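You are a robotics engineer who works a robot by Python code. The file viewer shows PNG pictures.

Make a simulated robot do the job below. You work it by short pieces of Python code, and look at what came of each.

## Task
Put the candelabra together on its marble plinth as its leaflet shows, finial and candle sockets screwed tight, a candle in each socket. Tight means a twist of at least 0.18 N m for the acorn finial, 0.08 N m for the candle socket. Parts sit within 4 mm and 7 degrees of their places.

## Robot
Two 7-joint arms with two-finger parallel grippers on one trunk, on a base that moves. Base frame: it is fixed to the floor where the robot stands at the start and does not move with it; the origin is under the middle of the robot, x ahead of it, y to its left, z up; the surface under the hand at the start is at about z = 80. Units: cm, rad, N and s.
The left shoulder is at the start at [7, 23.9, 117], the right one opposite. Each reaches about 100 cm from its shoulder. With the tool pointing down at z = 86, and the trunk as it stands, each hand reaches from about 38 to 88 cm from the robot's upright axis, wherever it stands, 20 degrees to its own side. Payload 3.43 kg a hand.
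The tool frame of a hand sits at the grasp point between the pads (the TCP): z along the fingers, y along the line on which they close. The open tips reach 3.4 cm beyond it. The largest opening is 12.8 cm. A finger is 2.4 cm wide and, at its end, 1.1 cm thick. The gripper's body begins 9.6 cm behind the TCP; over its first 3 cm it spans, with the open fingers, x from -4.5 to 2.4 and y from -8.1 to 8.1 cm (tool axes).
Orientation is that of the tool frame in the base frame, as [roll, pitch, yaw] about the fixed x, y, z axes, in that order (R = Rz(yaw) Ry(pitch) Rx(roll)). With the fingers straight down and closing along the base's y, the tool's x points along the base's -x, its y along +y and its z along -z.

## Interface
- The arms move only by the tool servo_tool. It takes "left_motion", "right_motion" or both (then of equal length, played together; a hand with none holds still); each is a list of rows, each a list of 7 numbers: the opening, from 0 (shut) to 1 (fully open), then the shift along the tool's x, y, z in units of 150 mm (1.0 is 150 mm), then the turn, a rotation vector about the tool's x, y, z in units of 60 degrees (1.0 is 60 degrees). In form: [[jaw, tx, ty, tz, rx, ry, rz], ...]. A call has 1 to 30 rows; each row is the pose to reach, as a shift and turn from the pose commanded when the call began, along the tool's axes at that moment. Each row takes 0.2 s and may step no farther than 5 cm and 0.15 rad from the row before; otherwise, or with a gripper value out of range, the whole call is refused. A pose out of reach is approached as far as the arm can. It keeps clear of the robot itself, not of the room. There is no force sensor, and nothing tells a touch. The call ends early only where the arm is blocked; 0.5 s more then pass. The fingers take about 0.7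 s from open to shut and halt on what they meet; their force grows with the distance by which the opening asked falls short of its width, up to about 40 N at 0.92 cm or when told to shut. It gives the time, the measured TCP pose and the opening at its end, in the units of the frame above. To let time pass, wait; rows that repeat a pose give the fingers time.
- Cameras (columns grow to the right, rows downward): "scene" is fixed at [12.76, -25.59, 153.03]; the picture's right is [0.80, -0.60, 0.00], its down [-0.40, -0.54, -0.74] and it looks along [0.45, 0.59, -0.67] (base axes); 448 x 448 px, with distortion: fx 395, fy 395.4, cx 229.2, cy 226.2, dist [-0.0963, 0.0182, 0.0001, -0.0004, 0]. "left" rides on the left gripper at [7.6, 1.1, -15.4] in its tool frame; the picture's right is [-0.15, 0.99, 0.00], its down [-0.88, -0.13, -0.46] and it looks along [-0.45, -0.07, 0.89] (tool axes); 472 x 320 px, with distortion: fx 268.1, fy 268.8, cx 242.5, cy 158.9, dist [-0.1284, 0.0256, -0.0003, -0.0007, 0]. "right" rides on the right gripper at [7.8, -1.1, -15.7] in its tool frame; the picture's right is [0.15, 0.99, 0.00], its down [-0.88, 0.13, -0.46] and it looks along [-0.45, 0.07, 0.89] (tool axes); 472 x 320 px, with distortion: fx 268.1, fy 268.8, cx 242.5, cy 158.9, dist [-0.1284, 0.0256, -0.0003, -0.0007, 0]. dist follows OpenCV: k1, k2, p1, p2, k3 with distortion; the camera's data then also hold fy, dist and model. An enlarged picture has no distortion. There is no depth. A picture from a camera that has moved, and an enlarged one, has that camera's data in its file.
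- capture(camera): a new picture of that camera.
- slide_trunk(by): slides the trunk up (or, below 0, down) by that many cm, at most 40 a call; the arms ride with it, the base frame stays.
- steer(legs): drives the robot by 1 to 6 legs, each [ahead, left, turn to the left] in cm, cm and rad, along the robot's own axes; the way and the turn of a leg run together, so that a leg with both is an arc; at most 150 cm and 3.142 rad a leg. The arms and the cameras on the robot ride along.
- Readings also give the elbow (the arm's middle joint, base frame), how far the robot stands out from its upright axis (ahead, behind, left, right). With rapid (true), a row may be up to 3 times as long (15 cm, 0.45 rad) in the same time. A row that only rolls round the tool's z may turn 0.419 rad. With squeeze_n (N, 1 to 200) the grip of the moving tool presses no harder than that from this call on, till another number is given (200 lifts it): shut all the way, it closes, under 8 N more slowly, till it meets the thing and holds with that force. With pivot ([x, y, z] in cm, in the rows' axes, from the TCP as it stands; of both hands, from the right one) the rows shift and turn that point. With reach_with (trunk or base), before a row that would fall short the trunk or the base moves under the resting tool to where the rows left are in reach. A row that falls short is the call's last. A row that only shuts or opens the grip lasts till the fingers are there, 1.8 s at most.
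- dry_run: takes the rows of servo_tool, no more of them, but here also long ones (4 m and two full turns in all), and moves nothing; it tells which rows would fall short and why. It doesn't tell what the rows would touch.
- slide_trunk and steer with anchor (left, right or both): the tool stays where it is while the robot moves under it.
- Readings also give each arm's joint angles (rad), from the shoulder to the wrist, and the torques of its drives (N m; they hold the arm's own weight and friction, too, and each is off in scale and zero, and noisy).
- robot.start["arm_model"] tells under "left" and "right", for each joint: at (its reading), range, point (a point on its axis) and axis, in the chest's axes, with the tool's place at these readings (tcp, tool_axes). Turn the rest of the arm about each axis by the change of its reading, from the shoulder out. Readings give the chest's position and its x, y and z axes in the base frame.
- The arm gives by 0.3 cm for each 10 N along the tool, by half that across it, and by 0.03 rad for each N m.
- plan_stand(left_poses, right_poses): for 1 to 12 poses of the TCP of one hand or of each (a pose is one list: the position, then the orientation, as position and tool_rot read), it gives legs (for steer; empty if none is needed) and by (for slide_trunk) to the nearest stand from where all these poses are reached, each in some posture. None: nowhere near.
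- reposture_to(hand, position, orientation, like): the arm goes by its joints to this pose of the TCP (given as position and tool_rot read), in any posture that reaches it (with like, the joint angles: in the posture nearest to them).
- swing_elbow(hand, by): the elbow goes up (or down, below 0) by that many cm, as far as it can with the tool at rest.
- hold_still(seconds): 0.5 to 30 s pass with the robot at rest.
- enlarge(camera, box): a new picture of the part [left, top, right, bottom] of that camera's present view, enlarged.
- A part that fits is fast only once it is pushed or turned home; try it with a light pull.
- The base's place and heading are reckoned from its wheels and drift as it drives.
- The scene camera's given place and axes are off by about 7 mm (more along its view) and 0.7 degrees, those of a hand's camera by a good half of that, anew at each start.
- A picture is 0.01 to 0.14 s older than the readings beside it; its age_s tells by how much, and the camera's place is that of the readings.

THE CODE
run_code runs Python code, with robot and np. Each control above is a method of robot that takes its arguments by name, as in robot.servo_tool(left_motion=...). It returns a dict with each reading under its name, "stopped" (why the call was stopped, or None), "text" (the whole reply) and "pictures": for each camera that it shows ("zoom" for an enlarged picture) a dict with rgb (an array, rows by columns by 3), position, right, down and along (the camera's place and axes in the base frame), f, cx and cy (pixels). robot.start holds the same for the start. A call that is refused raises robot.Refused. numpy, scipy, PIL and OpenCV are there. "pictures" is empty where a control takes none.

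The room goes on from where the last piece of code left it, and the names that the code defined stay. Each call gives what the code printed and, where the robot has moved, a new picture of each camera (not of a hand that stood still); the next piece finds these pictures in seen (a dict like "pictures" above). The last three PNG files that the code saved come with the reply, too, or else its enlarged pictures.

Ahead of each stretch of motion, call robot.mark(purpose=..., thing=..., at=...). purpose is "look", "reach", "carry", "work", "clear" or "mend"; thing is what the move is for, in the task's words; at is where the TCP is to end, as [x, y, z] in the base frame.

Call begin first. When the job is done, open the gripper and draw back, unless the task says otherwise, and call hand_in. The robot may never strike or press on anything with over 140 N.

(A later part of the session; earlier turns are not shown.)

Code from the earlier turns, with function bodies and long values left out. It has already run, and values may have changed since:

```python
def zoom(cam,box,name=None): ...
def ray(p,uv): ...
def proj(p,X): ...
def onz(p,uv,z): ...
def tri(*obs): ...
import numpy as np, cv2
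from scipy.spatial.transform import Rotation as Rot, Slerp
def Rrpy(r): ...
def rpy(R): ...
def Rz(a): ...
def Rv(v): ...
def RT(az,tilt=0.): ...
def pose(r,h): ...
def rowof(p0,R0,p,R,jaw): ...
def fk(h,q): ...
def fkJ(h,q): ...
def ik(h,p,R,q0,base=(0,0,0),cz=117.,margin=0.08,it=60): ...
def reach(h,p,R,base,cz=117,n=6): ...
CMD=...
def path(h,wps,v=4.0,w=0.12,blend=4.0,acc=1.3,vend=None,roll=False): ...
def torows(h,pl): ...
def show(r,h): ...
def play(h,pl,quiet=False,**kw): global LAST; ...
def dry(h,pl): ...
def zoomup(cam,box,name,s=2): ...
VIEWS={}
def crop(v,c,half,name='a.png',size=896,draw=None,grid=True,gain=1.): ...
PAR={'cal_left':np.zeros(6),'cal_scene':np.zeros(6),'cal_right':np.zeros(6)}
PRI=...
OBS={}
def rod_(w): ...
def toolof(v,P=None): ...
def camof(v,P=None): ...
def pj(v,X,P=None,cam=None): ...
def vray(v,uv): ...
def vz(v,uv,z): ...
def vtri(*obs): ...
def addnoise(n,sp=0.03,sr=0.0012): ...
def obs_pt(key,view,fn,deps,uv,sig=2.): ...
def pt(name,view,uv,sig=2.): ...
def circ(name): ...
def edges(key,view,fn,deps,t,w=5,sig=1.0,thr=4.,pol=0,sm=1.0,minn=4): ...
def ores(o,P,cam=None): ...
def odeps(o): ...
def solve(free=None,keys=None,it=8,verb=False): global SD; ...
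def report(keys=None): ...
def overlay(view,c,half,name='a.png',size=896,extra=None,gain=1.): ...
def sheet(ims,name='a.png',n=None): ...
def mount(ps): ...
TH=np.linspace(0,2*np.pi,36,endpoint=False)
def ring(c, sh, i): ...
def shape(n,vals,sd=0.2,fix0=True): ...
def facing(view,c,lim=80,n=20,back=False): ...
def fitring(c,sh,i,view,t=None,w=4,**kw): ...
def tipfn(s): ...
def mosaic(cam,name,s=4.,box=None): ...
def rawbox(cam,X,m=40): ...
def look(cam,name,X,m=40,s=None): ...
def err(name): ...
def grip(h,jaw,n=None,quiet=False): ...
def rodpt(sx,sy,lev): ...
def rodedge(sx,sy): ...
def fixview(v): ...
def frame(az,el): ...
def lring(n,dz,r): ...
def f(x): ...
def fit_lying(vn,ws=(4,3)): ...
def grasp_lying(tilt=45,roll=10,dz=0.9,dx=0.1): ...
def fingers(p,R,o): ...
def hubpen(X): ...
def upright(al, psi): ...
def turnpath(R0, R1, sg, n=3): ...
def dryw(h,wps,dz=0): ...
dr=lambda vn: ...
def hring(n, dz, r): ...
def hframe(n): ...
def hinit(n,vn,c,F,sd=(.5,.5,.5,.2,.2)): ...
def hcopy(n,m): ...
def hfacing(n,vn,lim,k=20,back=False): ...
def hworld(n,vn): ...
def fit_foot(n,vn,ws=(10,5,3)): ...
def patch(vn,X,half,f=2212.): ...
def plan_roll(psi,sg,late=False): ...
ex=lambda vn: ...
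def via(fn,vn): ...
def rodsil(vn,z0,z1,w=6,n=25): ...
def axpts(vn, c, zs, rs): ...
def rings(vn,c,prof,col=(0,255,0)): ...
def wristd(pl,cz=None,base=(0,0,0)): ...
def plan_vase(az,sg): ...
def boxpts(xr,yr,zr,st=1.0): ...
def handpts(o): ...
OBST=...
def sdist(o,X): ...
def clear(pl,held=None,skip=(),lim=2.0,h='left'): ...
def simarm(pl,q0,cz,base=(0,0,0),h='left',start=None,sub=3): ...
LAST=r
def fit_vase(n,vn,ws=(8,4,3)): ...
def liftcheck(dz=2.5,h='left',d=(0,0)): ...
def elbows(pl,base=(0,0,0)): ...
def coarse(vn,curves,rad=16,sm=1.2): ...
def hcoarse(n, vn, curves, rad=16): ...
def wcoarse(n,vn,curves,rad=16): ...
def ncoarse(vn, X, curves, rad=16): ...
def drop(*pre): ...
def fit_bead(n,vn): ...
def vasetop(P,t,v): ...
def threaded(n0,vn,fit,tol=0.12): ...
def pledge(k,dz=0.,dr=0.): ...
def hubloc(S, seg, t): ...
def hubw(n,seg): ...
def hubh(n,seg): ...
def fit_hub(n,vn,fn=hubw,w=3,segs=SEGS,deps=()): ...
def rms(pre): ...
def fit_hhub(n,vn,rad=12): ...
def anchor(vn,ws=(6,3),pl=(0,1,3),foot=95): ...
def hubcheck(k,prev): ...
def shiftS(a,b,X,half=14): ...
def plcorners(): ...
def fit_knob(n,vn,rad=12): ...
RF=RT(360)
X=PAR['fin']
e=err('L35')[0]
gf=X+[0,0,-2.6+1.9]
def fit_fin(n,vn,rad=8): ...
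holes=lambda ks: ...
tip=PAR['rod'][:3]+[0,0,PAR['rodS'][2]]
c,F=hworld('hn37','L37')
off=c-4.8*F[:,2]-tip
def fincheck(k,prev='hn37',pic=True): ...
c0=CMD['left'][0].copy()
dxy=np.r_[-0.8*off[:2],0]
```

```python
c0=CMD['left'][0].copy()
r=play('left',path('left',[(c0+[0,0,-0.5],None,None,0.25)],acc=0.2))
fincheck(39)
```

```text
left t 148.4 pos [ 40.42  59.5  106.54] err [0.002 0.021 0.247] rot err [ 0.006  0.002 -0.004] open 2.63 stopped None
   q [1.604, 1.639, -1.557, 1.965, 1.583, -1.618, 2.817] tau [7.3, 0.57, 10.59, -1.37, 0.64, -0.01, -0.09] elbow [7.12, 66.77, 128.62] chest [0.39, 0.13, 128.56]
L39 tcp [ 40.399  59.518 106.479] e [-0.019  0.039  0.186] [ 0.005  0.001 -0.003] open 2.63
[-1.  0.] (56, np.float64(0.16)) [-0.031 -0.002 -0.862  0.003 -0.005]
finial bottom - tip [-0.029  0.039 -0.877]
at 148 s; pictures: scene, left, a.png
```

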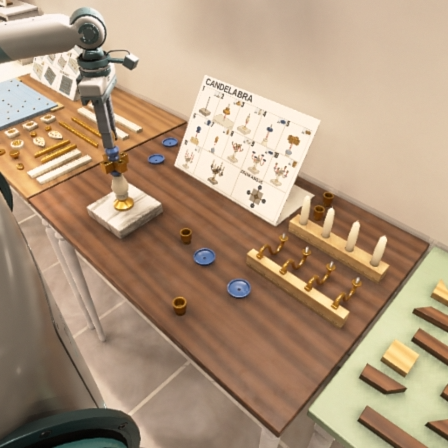

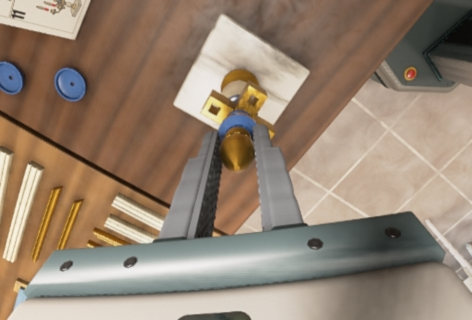

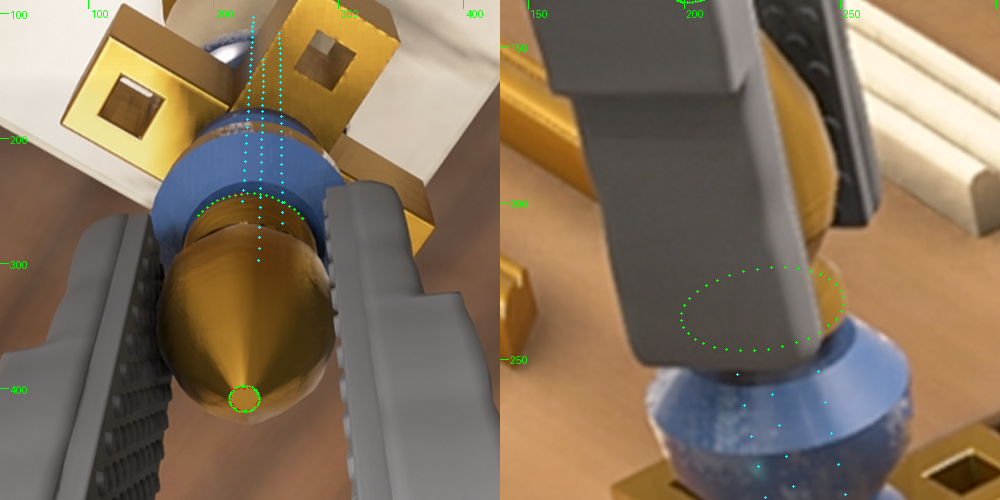

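```python
def rollrows(a,jaw=None,mx=0.4,dz=0.,h='left'):
    c0,R0,j0=CMD[h];jaw=j0 if jaw is None else jaw
    n=max(1,int(np.ceil(abs(a)/mx))+(1 if abs(a)>0.6 else 0));wt=np.ones(n)
    if n>2: wt[0]=wt[-1]=0.55
    f=np.cumsum(wt)/wt.sum()
    return [[float(np.clip(jaw/12.8,0,1)),0.,0.,float(dz*x/15),0.,0.,float(a*x/np.radians(60))] for x in f]
def roll(a,jaw=None,mx=0.4,dz=0.,h='left',quiet=False,pre=0,post=(),**kw):
    global LAST
    rows=rollrows(a,jaw,mx,dz,h);rows=[[rows[0][0],0,0,0,0,0,0]]*pre+rows+[[float(j/12.8)]+rows[-1][1:] for j in post]
    r=robot.servo_tool(**{h+'_motion':rows},**kw);LAST=r
    c0,R0,j0=CMD[h];CMD[h]=[c0+dz*R0[:,2],R0@Rz(a),rows[-1][0]*12.8]
    if r['stopped']:print('STOPPED',r['text'])
    if not quiet:show(r,h)
    return r
print(np.array(rollrows(3.0))[:,6]*1.047)
r=roll(3.0,2.33)
fincheck(40)
```

```text
[0.204 0.574 0.944 1.315 1.685 2.055 2.425 2.796 2.999]
left t 150.7 pos [ 40.4   59.53 106.35] err [-0.018  0.051  0.057] rot err [ 0.005  0.003 -0.002] open 2.69 stopped None
   q [1.585, 1.639, -1.538, 1.962, 1.585, -1.618, -0.183] tau [7.81, -0.47, 11.18, -1.33, 0.23, 0.46, -0.01] elbow [7.12, 66.77, 128.62] chest [0.29, 0.22, 128.43]
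L40 tcp [ 40.37   59.547 106.356] e [-0.048  0.068  0.063] [ 0.004  0.004 -0.002] open 2.69
[-1.  0.] (56, np.float64(0.11)) [-0.009  0.002 -0.867  0.002 -0.011]
finial bottom - tip [ 0.025 -0.008 -0.994]
at 151 s; pictures: scene, left, a.png
```

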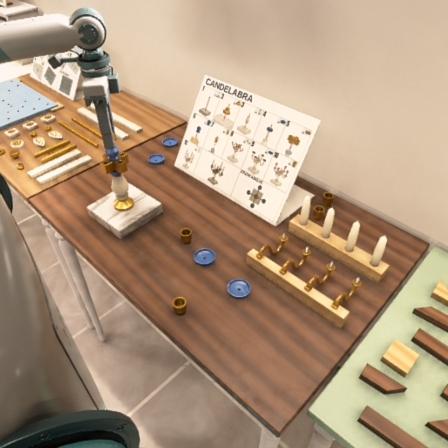

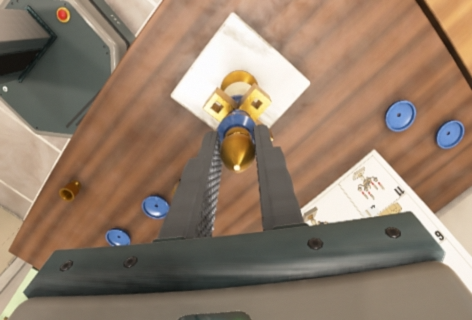

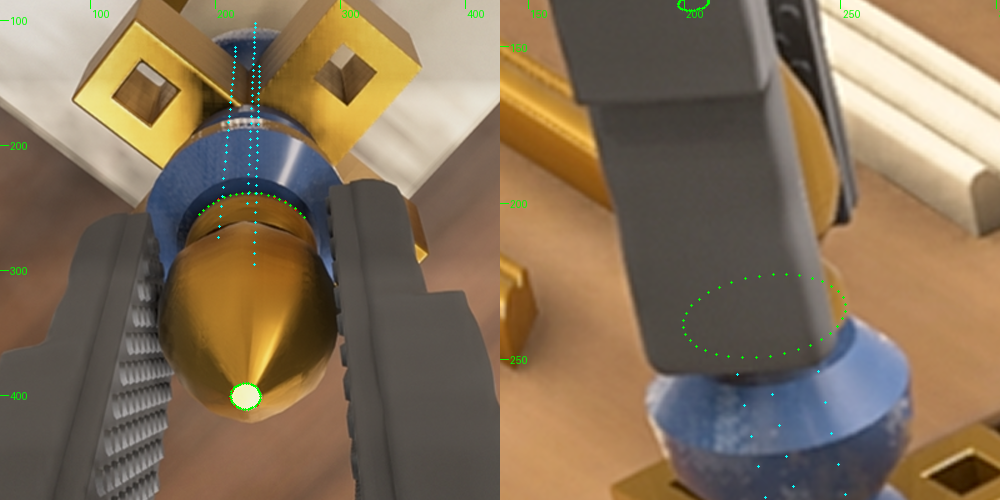

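```python
try:
    r=roll(2.65,dz=0.13)
except robot.Refused as ex_:
    print('refused',ex_)
    r=play('left',[(CMD['left'][0]-[0,0,0.12],CMD['left'][1],2.33)],quiet=True);r=roll(2.65)
fincheck(41)
```

```text
left t 152.8 pos [ 40.44  59.54 106.39] err [0.022 0.061 0.227] rot err [-0.001 -0.003 -0.004] open 2.69 stopped None
   q [1.44, 1.644, -1.405, 1.962, 1.592, -1.595, -2.838] tau [6.35, 3.95, 9.82, -1.24, 0.47, -0.07, -0.01] elbow [6.8, 66.92, 128.69] chest [0.26, 0.07, 128.5]
L41 tcp [ 40.406  59.48  106.357] e [-0.012  0.001  0.194] [ 0.    -0.004 -0.002] open 2.69
[-1.  0.] (56, np.float64(0.36)) [-0.017 -0.002 -0.858  0.002 -0.011]
finial bottom - tip [-0.035 -0.038 -1.003]
at 153 s; pictures: scene, left, a.png
```

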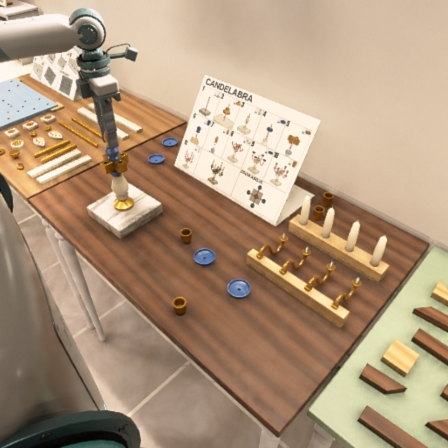

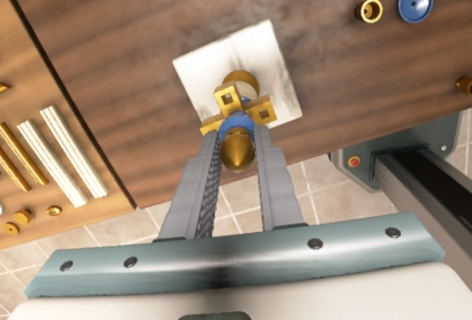

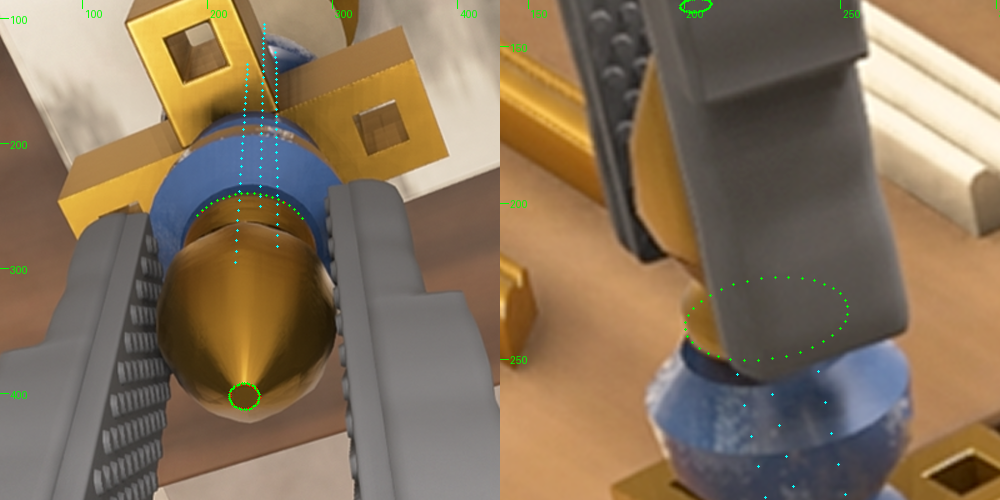

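```python
def finheight(sn,pic=None):
    look('scene',sn,[tip+[0,0,4],tip-[0,0,5]],12)
    n='finOn'+sn;PAR[n]=tip+[0,0,3.75];PRI[n]=(PAR[n].copy(),np.array([.01,.01,.5]))
    fn=lambda P,t,v:P[n]+np.stack([1.103*np.cos(t),1.103*np.sin(t),0*t-4.796],1)
    return n,fn
r=roll(-1.25,3.9,dz=-0.15,pre=2,quiet=True)
look('scene','S42',[tip+[0,0,4],tip-[0,0,5]],12);look('left','L42',[tip+[0,0,4],tip-[0,0,8]],45)
c=tip+[0,0,4.8-1.0]
sheet([crop('S42',pj('S42',tip+[0,0,0.5])[0],80,None,700,rings('S42',c,[(0,0.2),(-4.8,1.1)])+rings('S42',np.r_[tip[:2],101.96],[(0,1.2)],(255,0,0)),gain=1.3)])
print(PAR['hubOn'][2]+3.33,tip)
```

```text
L42 tcp [ 40.367  59.527 106.381] e [-0.051  0.048  0.068] [0.002 0.005 0.006] open 3.86
101.96580138409934 [ 40.383  59.535 103.418]
at 155 s; pictures: scene, left, a.png
```

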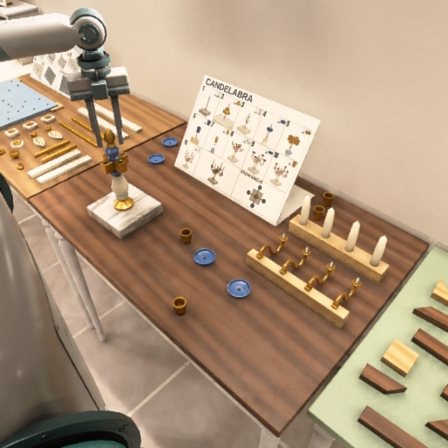

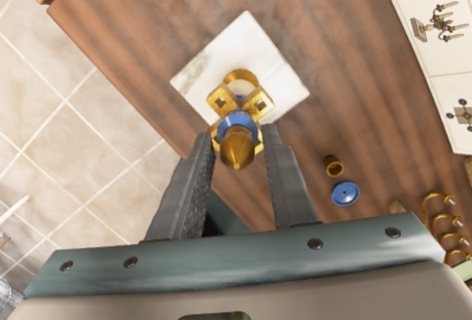

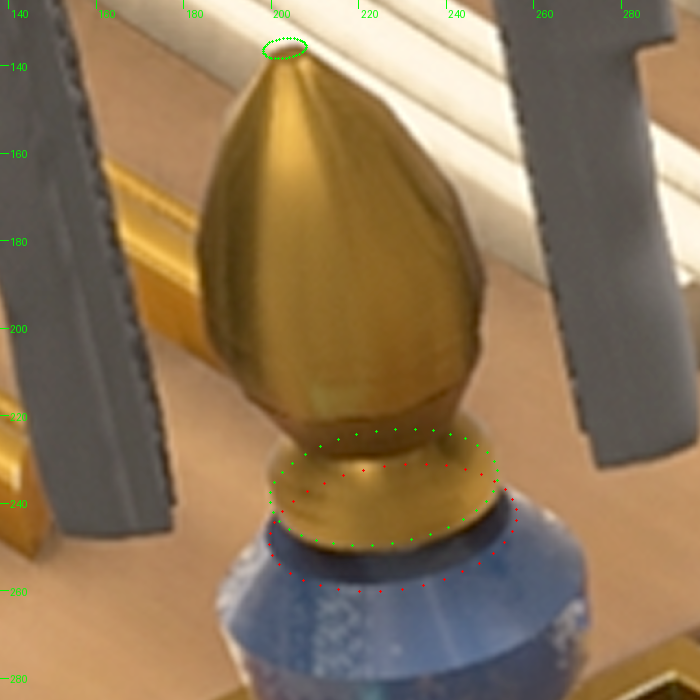

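```python
def finz(sn):
    n='finOn'+sn;PAR[n]=tip+[0,0,3.7];PRI[n]=(PAR[n].copy(),np.array([.02,.02,.5]))
    fn=lambda P,t,v:P[n]+np.stack([1.103*np.cos(t),1.103*np.sin(t),0*t-4.796],1)
    f2=lambda P,t,v:P[n]+np.stack([0.195*np.cos(t),0.195*np.sin(t),0*t],1)
    wcurves=[(fn,facing(sn,tip,70,20)),(f2,facing(sn,tip,70,10,True))]
    best=[]
    for w_ in (4,2):
        edges(n+'b',sn,fn,[n],wcurves[0][1],w=w_,thr=1.5);solve([n])
    z=PAR[n][2]-4.796;print(sn,'finial bottom z',round(z,3),PAR[n][:2],rms(n));drop(n);return z
PAR['knobOn']=np.r_[tip[:2],102.0];PRI['knobOn']=(PAR['knobOn'].copy(),np.array([.08,.08,.2]))
for w_ in (4,2):
    fitring('knobOn','knobS',1,'S35',facing('S35',tip,80,20),w=w_,thr=1.5);fitring('knobOn','knobS',2,'S35',facing('S35',tip,80,20),w=w_,thr=1.5)
    fitring('knobOn','knobS',2,'L37',facing('L37',tip,80,20),w=w_+3,thr=1.5)
    solve(['knobOn'])
print(PAR['knobOn'],rms('knobOn'));z1=finz('S42')
r=roll(-4.4,3.9,post=(2.33,2.33),quiet=True);print(r['left_opening'],r['left_joint angles'][6])
r=roll(5.65,2.33,dz=0.15)
fincheck(43)
```

```text
[ 40.33   59.465 102.098] (60, np.float64(0.28))
S42 finial bottom z 102.367 [40.392 59.532] (20, np.float64(0.19))
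2.67 2.82
left t 162.6 pos [ 40.51  59.57 106.14] err [ 0.092  0.091 -0.023] rot err [ 0.001 -0.008  0.001] open 2.67 stopped None
   q [1.065, 1.658, -1.049, 1.965, 1.613, -1.562, -2.834] tau [5.65, 14.51, 9.08, -1.28, 0.71, -1.14, 0.0] elbow [7.01, 66.86, 130.08] chest [0.43, 0.12, 127.82]
L43 tcp [ 40.463  59.565 106.161] e [ 0.044  0.086 -0.002] [ 0.001 -0.009  0.   ] open 2.67
[-1.  3.] (55, np.float64(0.28)) [-0.079 -0.012 -0.859  0.004 -0.014]
finial bottom - tip [-0.031  0.05  -1.198]
at 163 s; pictures: scene, left, a.png
```

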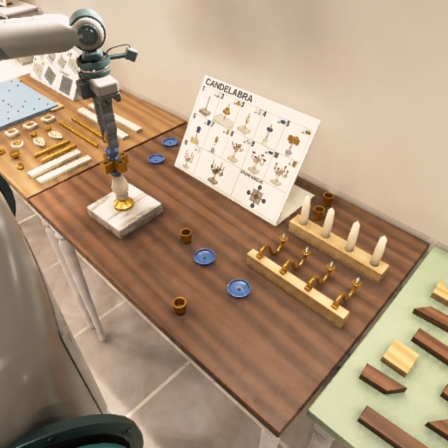

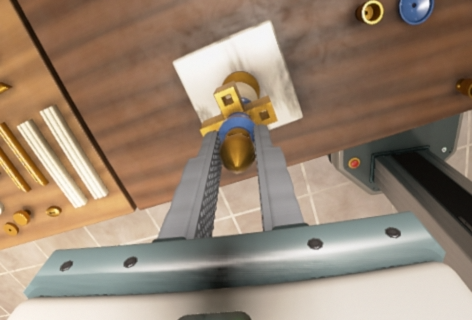

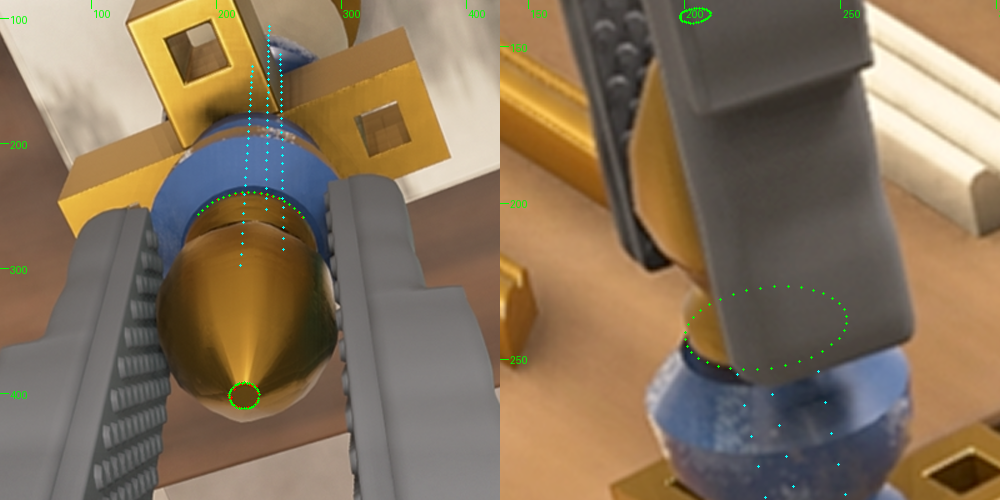

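```python
r=roll(-1.25,3.9,dz=0,pre=2)
look('scene','S44',[tip+[0,0,4],tip-[0,0,5]],12);z2=finz('S44')
sheet([crop(s_,pj(s_,tip+[0,0,-0.7])[0],45,None,500,gain=1.3) for s_ in ('S42','S44')])
```

```text
left t 164.7 pos [ 40.37  59.57 106.16] err [-0.048  0.091 -0.003] rot err [0.001 0.    0.004] open 3.9 stopped None
   q [1.021, 1.656, -1.007, 1.96, 1.618, -1.569, -1.585] tau [7.6, 14.58, 11.14, -2.99, -0.24, -0.37, 0.06] elbow [6.94, 66.93, 130.0] chest [0.37, -0.05, 127.98]
S44 finial bottom z 102.284 [40.393 59.532] (20, np.float64(0.16))
at 165 s; pictures: scene, left, a.png
```

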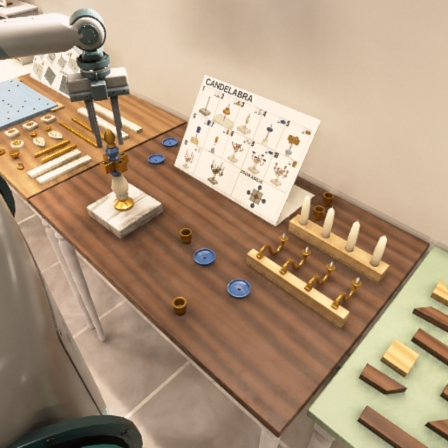

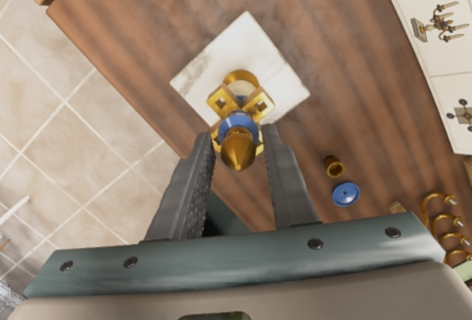

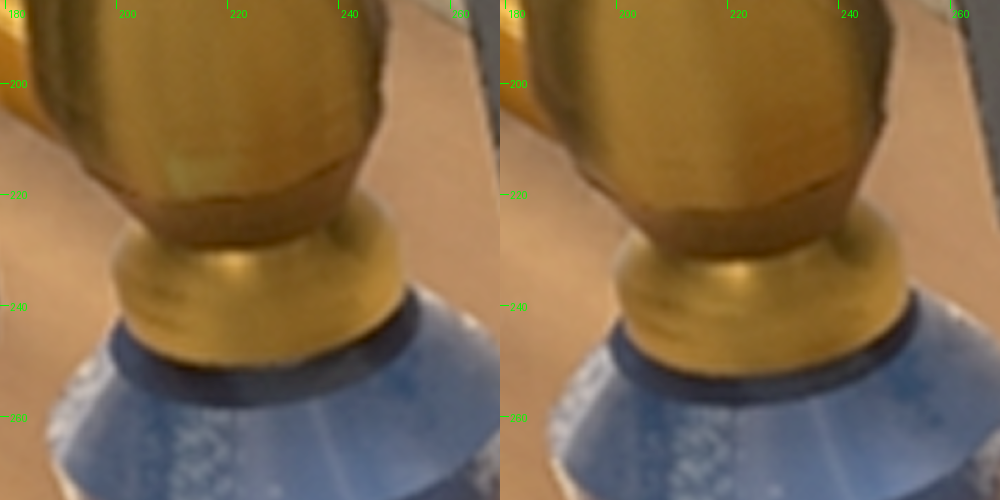

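```python
def yawS(sn):
    return [shiftS('S30',sn,X) for X in plcorners()]
r=roll(-4.4,3.9,post=(2.33,2.33),quiet=True);print(r['left_opening'],r['left_joint angles'][6])
r=roll(5.65,2.33,dz=0.09)
if abs(r['left_joint torques'][6])<0.13:
    r=roll(-1.25,3.9,dz=0,pre=2,quiet=True)
    look('scene','S45',[tip+[0,0,4],tip-[0,0,5]],12);z3=finz('S45')
    sheet([crop(s_,pj(s_,tip+[0,0,-0.7])[0],45,None,500,gain=1.3) for s_ in ('S44','S45')])
```

```text
2.67 2.815
left t 172.0 pos [ 40.37  59.56 106.12] err [-0.048  0.081  0.047] rot err [-0.004 -0.001  0.005] open 2.67 stopped None
   q [0.89, 1.667, -0.887, 1.96, 1.628, -1.552, -2.838] tau [6.46, 17.96, 9.67, -2.47, -0.29, -0.41, -0.03] elbow [7.04, 66.92, 130.25] chest [0.27, 0.23, 127.67]
S45 finial bottom z 102.194 [40.394 59.532] (20, np.float64(0.21))
at 174 s; pictures: scene, a.png
```

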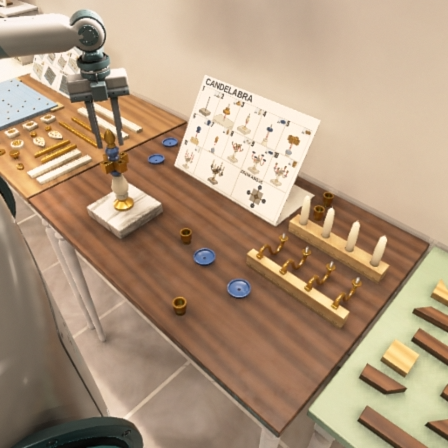

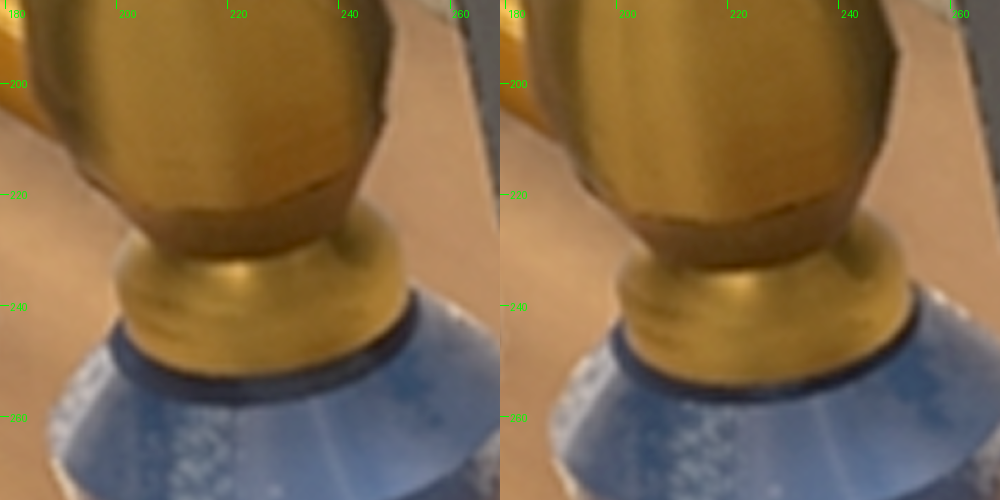

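```python
def twist(r,h='left'):
    p,R=pose(r,h);return r[h+'_joint torques'][6],round(float(Rot.from_matrix(CMD[h][1].T@R).as_rotvec()[2]),4),r[h+'_opening'],r[h+'_joint angles'][6]
def turn_watch(steps,jaw,thr=0.13,pitch=0.1):
    for a in steps:
        r=roll(a,jaw,dz=pitch*a/2/np.pi,quiet=True);t=twist(r);print(a,t)
        if abs(t[0]-0.01)>thr or r['stopped']:return True
    return False
r=roll(-4.4,3.9,post=(2.33,2.33),quiet=True);print(twist(r))
hit=turn_watch([3.6,1.05,1.0],2.33)
show(LAST,'left')
look('scene','S46',[tip+[0,0,4],PAR['rod'][:3]]+plcorners(),12);print(hit,yawS('S46'))
crop('S46',pj('S46',tip+[0,0,-0.7])[0],60,'a.png',500,gain=1.3)
```

```text
(0.05, -0.0018, 2.66, 2.812)
3.6 (0.04, 0.0004, 2.69, -0.785)
1.05 (0.01, 0.0004, 2.69, -1.833)
1.0 (-0.02, -0.0016, 2.69, -2.834)
left t 182.8 pos [ 40.42  59.56 105.83] err [ 0.002  0.081 -0.153] rot err [-0.002 -0.003  0.002] open 2.69 stopped None
   q [0.99, 1.663, -0.986, 1.965, 1.616, -1.55, -2.834] tau [8.42, 15.72, 10.53, -2.08, 0.13, -0.9, -0.02] elbow [6.82, 66.69, 129.97] chest [0.33, 0.21, 127.73]
False [array([ 0.01, -0.1 ], dtype=float32), array([-0.01, -0.01], dtype=float32), array([-0.06, -0.08], dtype=float32)]
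at 183 s; pictures: scene, left, a.png
```

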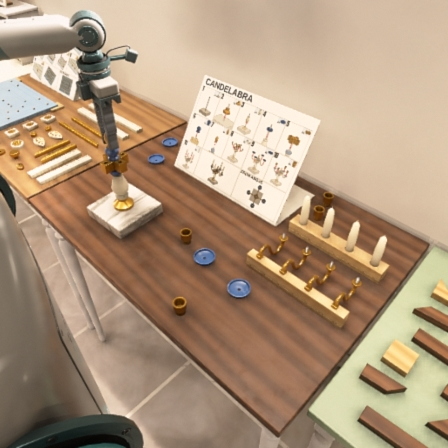

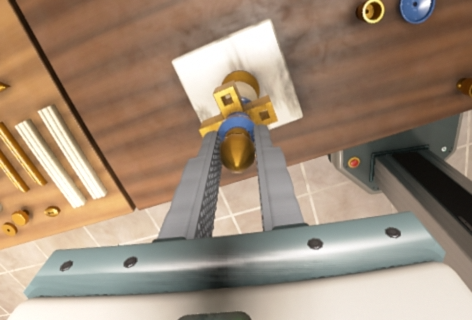

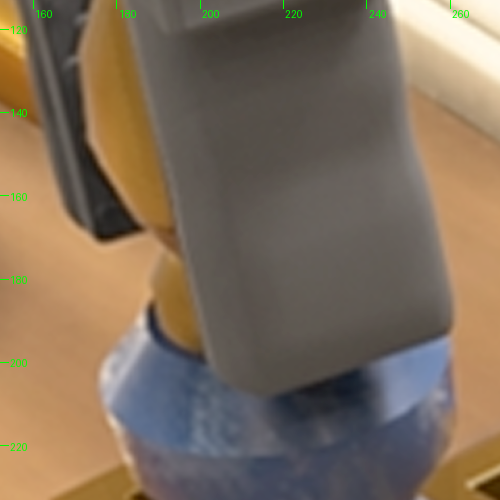

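```python
r=roll(-1.25,3.9,dz=0,pre=2,quiet=True)
look('scene','S47',[tip+[0,0,4],tip-[0,0,5]],12);z4=finz('S47')
sheet([crop(s_,pj(s_,tip+[0,0,-0.7])[0],45,None,500,gain=1.3) for s_ in ('S45','S47')])
```

```text
S47 finial bottom z 102.118 [40.393 59.532] (20, np.float64(0.18))
at 185 s; pictures: scene, left, a.png
```

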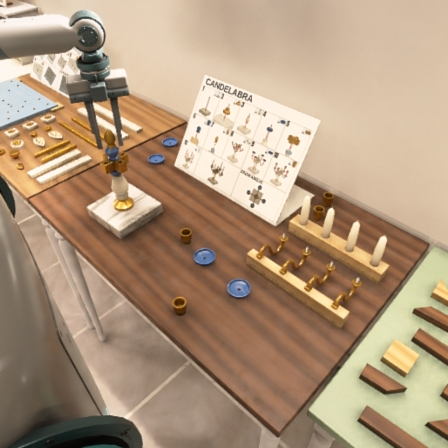

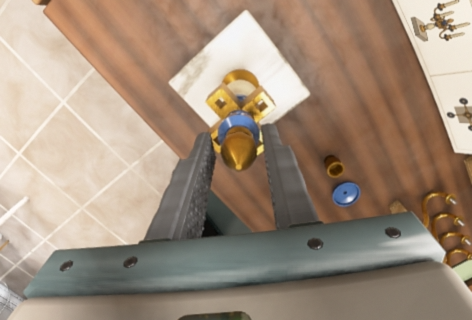

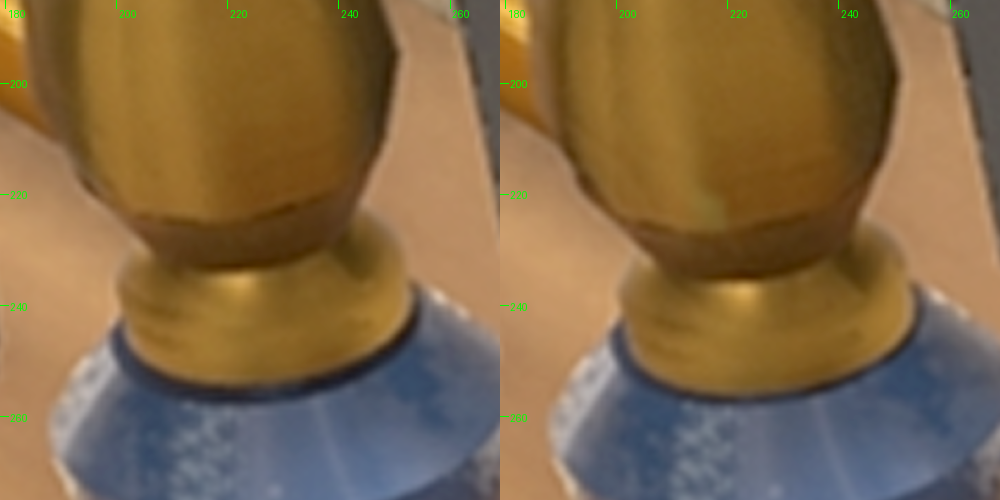

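```python
r=roll(-4.4,3.9,post=(2.33,2.33),quiet=True);print(twist(r))
hit=turn_watch([0.8,0.8,0.8,0.8,0.8,0.8,0.8],2.33)
show(LAST,'left')
look('scene','S48',[tip+[0,0,4],PAR['rod'][:3]]+plcorners(),12);print(hit,yawS('S48'))
look('left','L48',[tip+[0,0,4],tip-[0,0,8]],45)
sheet([crop('S48',pj('S48',tip+[0,0,-0.7])[0],70,None,500,gain=1.3),crop('L48',pj('L48',tip+[0,0,1])[0],130,None,500,gain=1.3)])
```

```text
(0.03, -0.0028, 2.69, 2.813)
0.8 (-0.01, -0.0068, 2.69, 2.019)
0.8 (-0.03, -0.0048, 2.69, 1.218)
0.8 (-0.1, -0.0108, 2.69, 0.426)
0.8 (-0.19, -0.0066, 2.69, -0.384)
left t 193.0 pos [ 40.44  59.66 105.86] err [ 0.022  0.181 -0.072] rot err [0.    0.003 0.007] open 2.69 stopped None
   q [0.878, 1.669, -0.883, 1.962, 1.627, -1.545, -0.384] tau [7.17, 15.83, 10.74, -1.58, 0.29, -0.36, -0.19] elbow [6.92, 67.05, 130.11] chest [0.31, 0.06, 127.64]
True [array([-0.03, -0.05], dtype=float32), array([-0.05,  0.04], dtype=float32), array([-0.09, -0.07], dtype=float32)]
L48 tcp [ 40.367  59.629 105.932] e [-0.051  0.15  -0.001] [-0.001  0.002  0.007] open 2.69
at 193 s; pictures: scene, left, a.png
```

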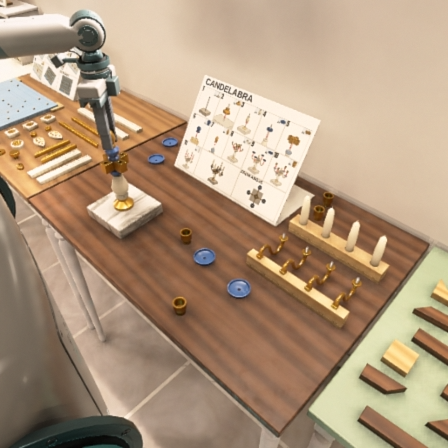

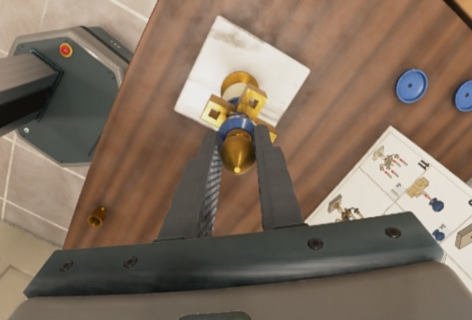

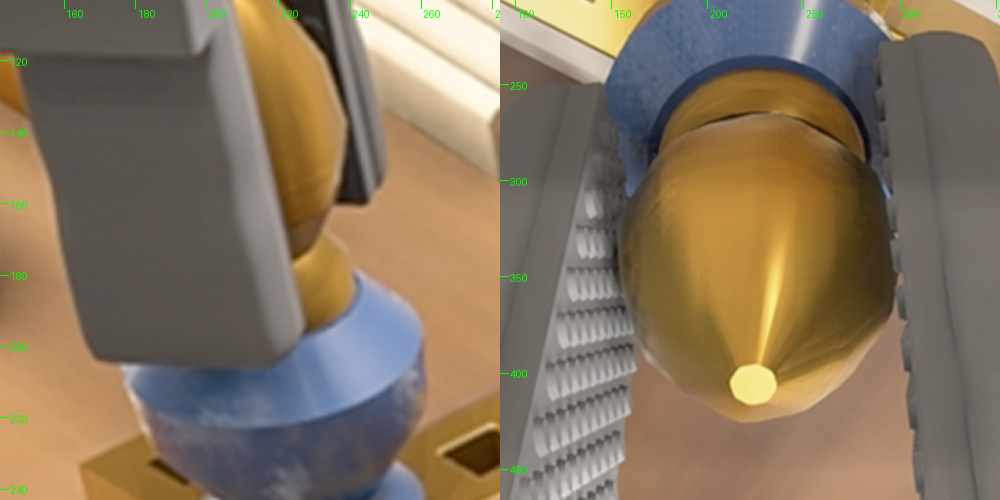

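```python
hit=turn_watch([0.5,0.4],2.33,thr=0.31)
look('scene','S49',[tip+[0,0,4],PAR['rod'][:3]]+plcorners(),12);print(hit,yawS('S49'))
look('left','L49',[tip+[0,0,4],tip-[0,0,8]],45)
sheet([crop(s_,pj(s_,tip+[0,0,1])[0],130,None,500,gain=1.3) for s_ in ('L48','L49')])
```

```text
0.5 (-0.15, -0.0086, 2.69, -0.881)
0.4 (-0.18, -0.0056, 2.69, -1.278)
False [array([-0.02, -0.07], dtype=float32), array([-0.05, -0.01], dtype=float32), array([-0.08, -0.06], dtype=float32)]
L49 tcp [ 40.311  59.517 105.848] e [-0.107  0.038 -0.07 ] [0.003 0.    0.006] open 2.69
at 195 s; pictures: scene, left, a.png
```

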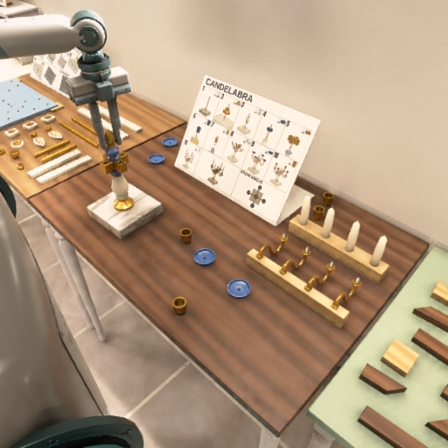

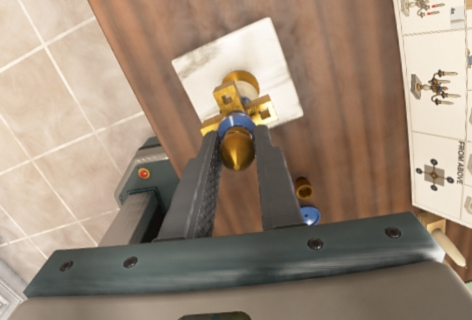

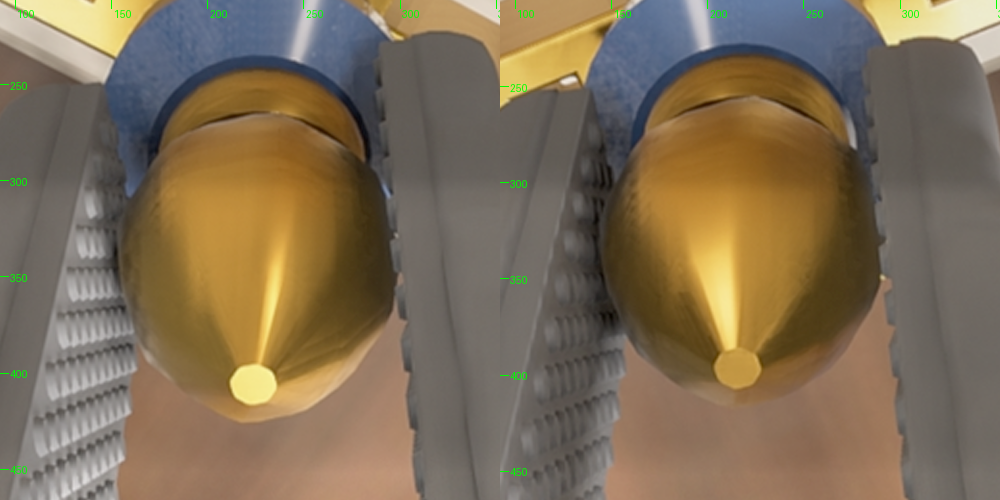

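```python
r=roll(0.3,1.98,pre=1,quiet=True);print(twist(r))
look('left','L50',[tip+[0,0,4],tip-[0,0,8]],45)
if abs(twist(r)[0])<0.33:
    r=roll(0.3,1.98,quiet=True);print(twist(r))
look('scene','S51',[tip+[0,0,4],PAR['rod'][:3]]+plcorners(),12);print(yawS('S51'))
look('left','L51',[tip+[0,0,4],tip-[0,0,8]],45)
sheet([crop(s_,pj(s_,tip+[0,0,1])[0],110,None,400,gain=1.3) for s_ in ('L49','L50','L51')])
```

```text
(-0.26, -0.0076, 2.65, -1.576)
L50 tcp [ 40.322  59.458 105.882] e [-0.096 -0.021 -0.036] [ 0.003 -0.001  0.008] open 2.65
(-0.2, -0.0096, 2.66, -1.873)
[array([-0.01, -0.08], dtype=float32), array([-0.07, -0.  ], dtype=float32), array([-0.07, -0.05], dtype=float32)]
L51 tcp [ 40.259  59.333 105.859] e [-0.159 -0.147 -0.059] [ 0.001 -0.001  0.011] open 2.66
at 197 s; pictures: scene, left, a.png
```

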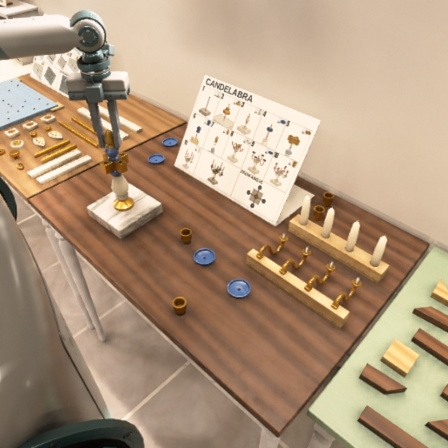

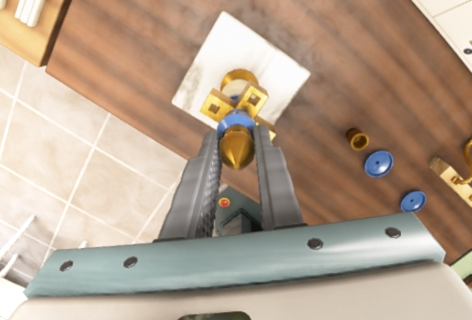

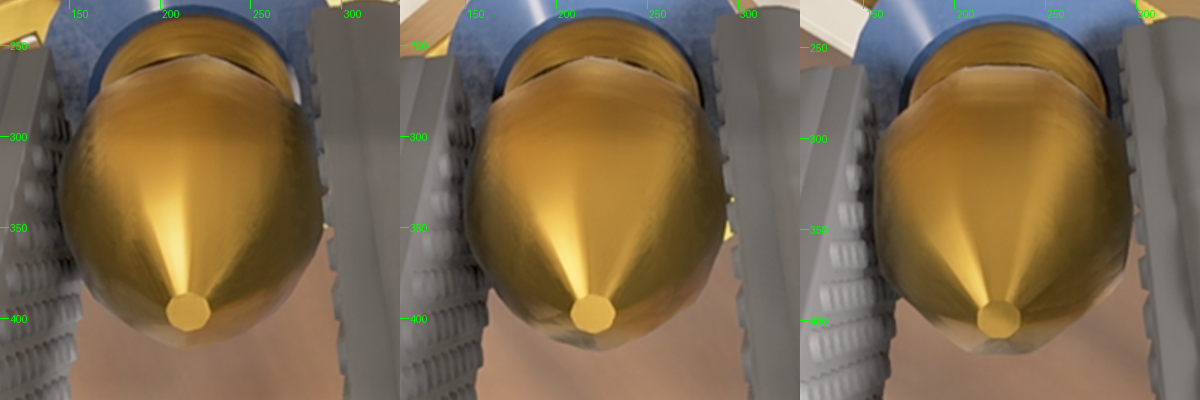

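```python
r=roll(0.3,0,mx=0.15,pre=1);print(twist(r))
look('scene','S52',[tip+[0,0,4],PAR['rod'][:3]]+plcorners(),12);print(yawS('S52'))
look('left','L52',[tip+[0,0,4],tip-[0,0,8]],45)
sheet([crop(s_,pj(s_,tip+[0,0,1])[0],110,None,400,gain=1.3) for s_ in ('L51','L52')])
look('scene','S52a',[[56,0,84],[72,0,84],[55,24,84],[68,25,87]],10)
v=VIEWS['S52a'];h,w=v['rgb'].shape[:2];crop(v,(w/2,h/2),(w/2,h/2),'b.png',1000)
crop('L4b',(300,680),(300,200),'c.png',1100)
```

```text
left t 197.9 pos [ 40.26  59.31 105.95] err [-0.158 -0.169  0.032] rot err [-0.001  0.003  0.013] open 2.63 stopped None
   q [0.864, 1.67, -0.862, 1.963, 1.632, -1.548, -2.173] tau [7.11, 18.76, 10.49, -2.52, -0.31, -0.63, -0.47] elbow [7.02, 66.92, 130.14] chest [0.31, 0.12, 127.38]
(-0.47, -0.0126, 2.63, -2.173)
[array([-0.01, -0.09], dtype=float32), array([-0.06, -0.01], dtype=float32), array([-0.05, -0.01], dtype=float32)]
L52 tcp [ 40.275  59.389 105.91 ] e [-0.143 -0.09  -0.008] [-0.001  0.002  0.014] open 2.63
at 198 s; pictures: scene, left, a.png, b.png, c.png
```

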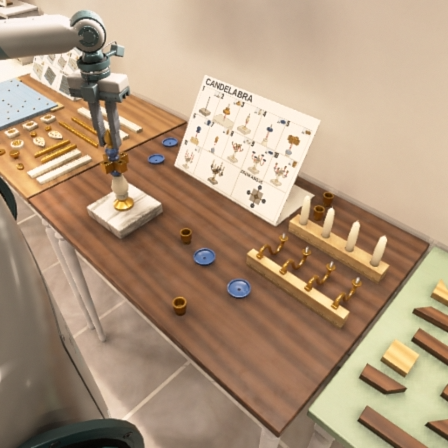

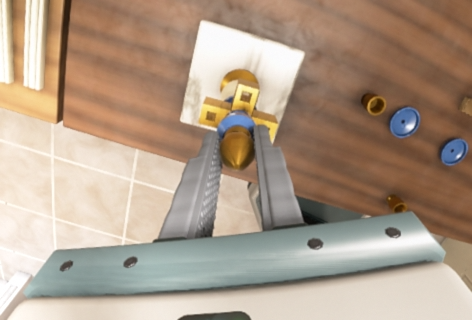

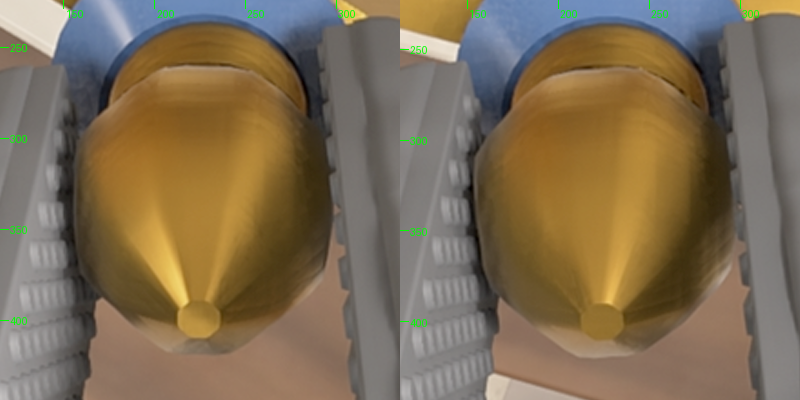

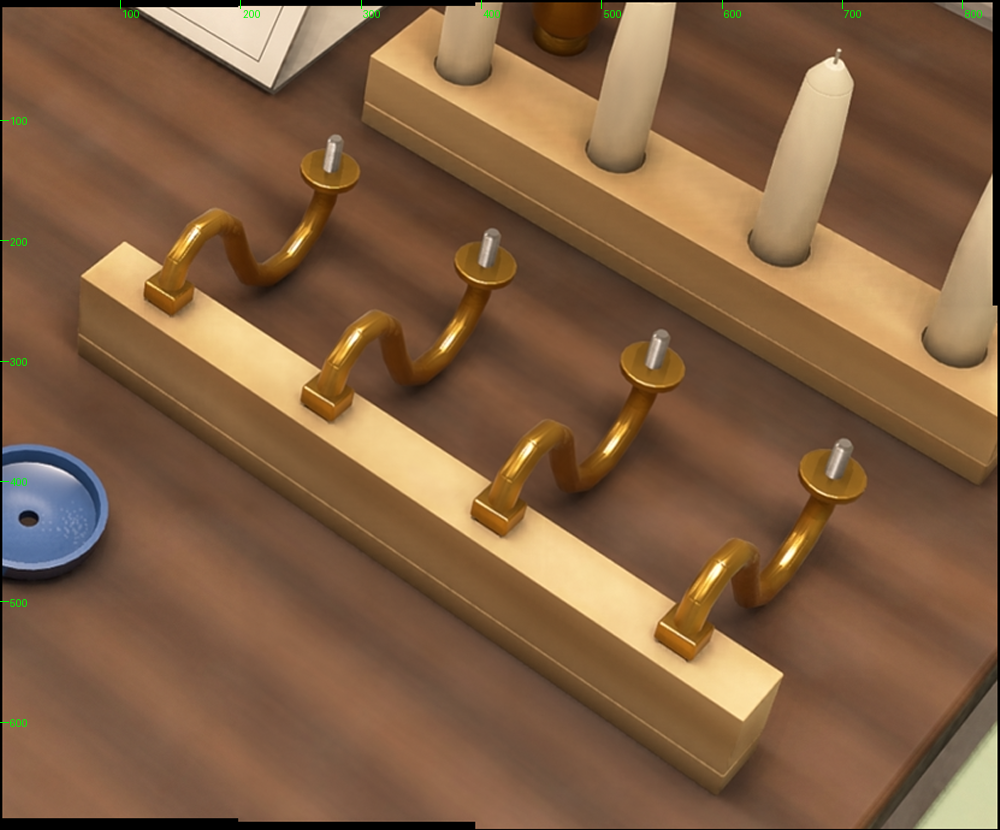

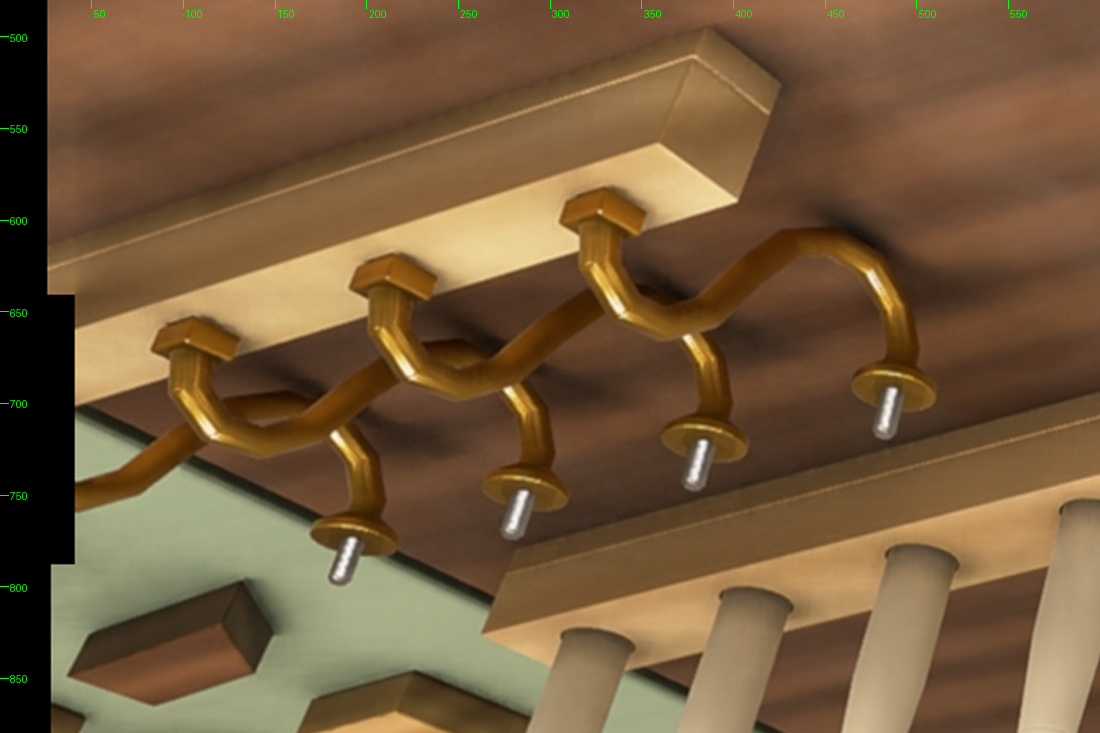

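```python
drop('d2_','d3_','d4_')
v=VIEWS['S52a'];ks=v['rgb'].shape[1]/1000
ob={'disc':[((330,172),(388,693)),((486,266),(705,441)),((653,371),(526,490)),((833,480),(354,537))]}
L4=lambda u:np.array([0,480])+np.array(u)*600/1100
Sd=[(330,172),(486,266),(653,371),(833,480)];Ld=[(894,391),(705,441),(526,490),(354,537)]
St=[(335,139),(492,233),(661,335),(843,444)];Lt=[(885,433),(695,484),(513,532),(340,577)]
Sc=[(169,289),(327,393),(498,509),(684,632)];Lc=[(603,212),(394,279),(195,341)]
for i in range(4):
    print(i,'disc',vtri(('S52a',np.array(Sd[i])*ks),('L4b',L4(Ld[i]))),'tip',vtri(('S52a',np.array(St[i])*ks),('L4b',L4(Lt[i]))))
    if i<3:print('   collar',vtri(('S52a',np.array(Sc[i])*ks),('L4b',L4(Lc[i]))))
sheet([crop('S52a',np.array([200,255])*ks,60,None,550),crop('L4b',L4((650,260)),70,None,550)],'a.png')
sheet([crop('S52a',np.array([710,600])*ks,70,None,550),crop('L14',(345,70),70,None,550)],'b.png')
```

```text
0 disc (array([66.904, 23.267, 83.915]), array([0.064, 0.064])) tip (array([66.992, 23.354, 85.435]), array([0.012, 0.012]))
   collar (array([57.663, 21.705, 84.569]), array([0.085, 0.085]))
1 disc (array([68.142, 16.38 , 83.877]), array([0.02, 0.02])) tip (array([68.235, 16.487, 85.409]), array([0.005, 0.005]))
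   collar (array([58.895, 14.84 , 84.604]), array([0.07, 0.07]))
2 disc (array([69.374,  9.454, 83.795]), array([0.066, 0.066])) tip (array([69.45 ,  9.592, 85.381]), array([0.005, 0.005]))
   collar (array([60.098,  7.907, 84.577]), array([0.03, 0.03]))
3 disc (array([70.572,  2.575, 83.823]), array([0.048, 0.048])) tip (array([70.656,  2.726, 85.362]), array([0.036, 0.036]))
at 198 s; pictures: a.png, b.png
```

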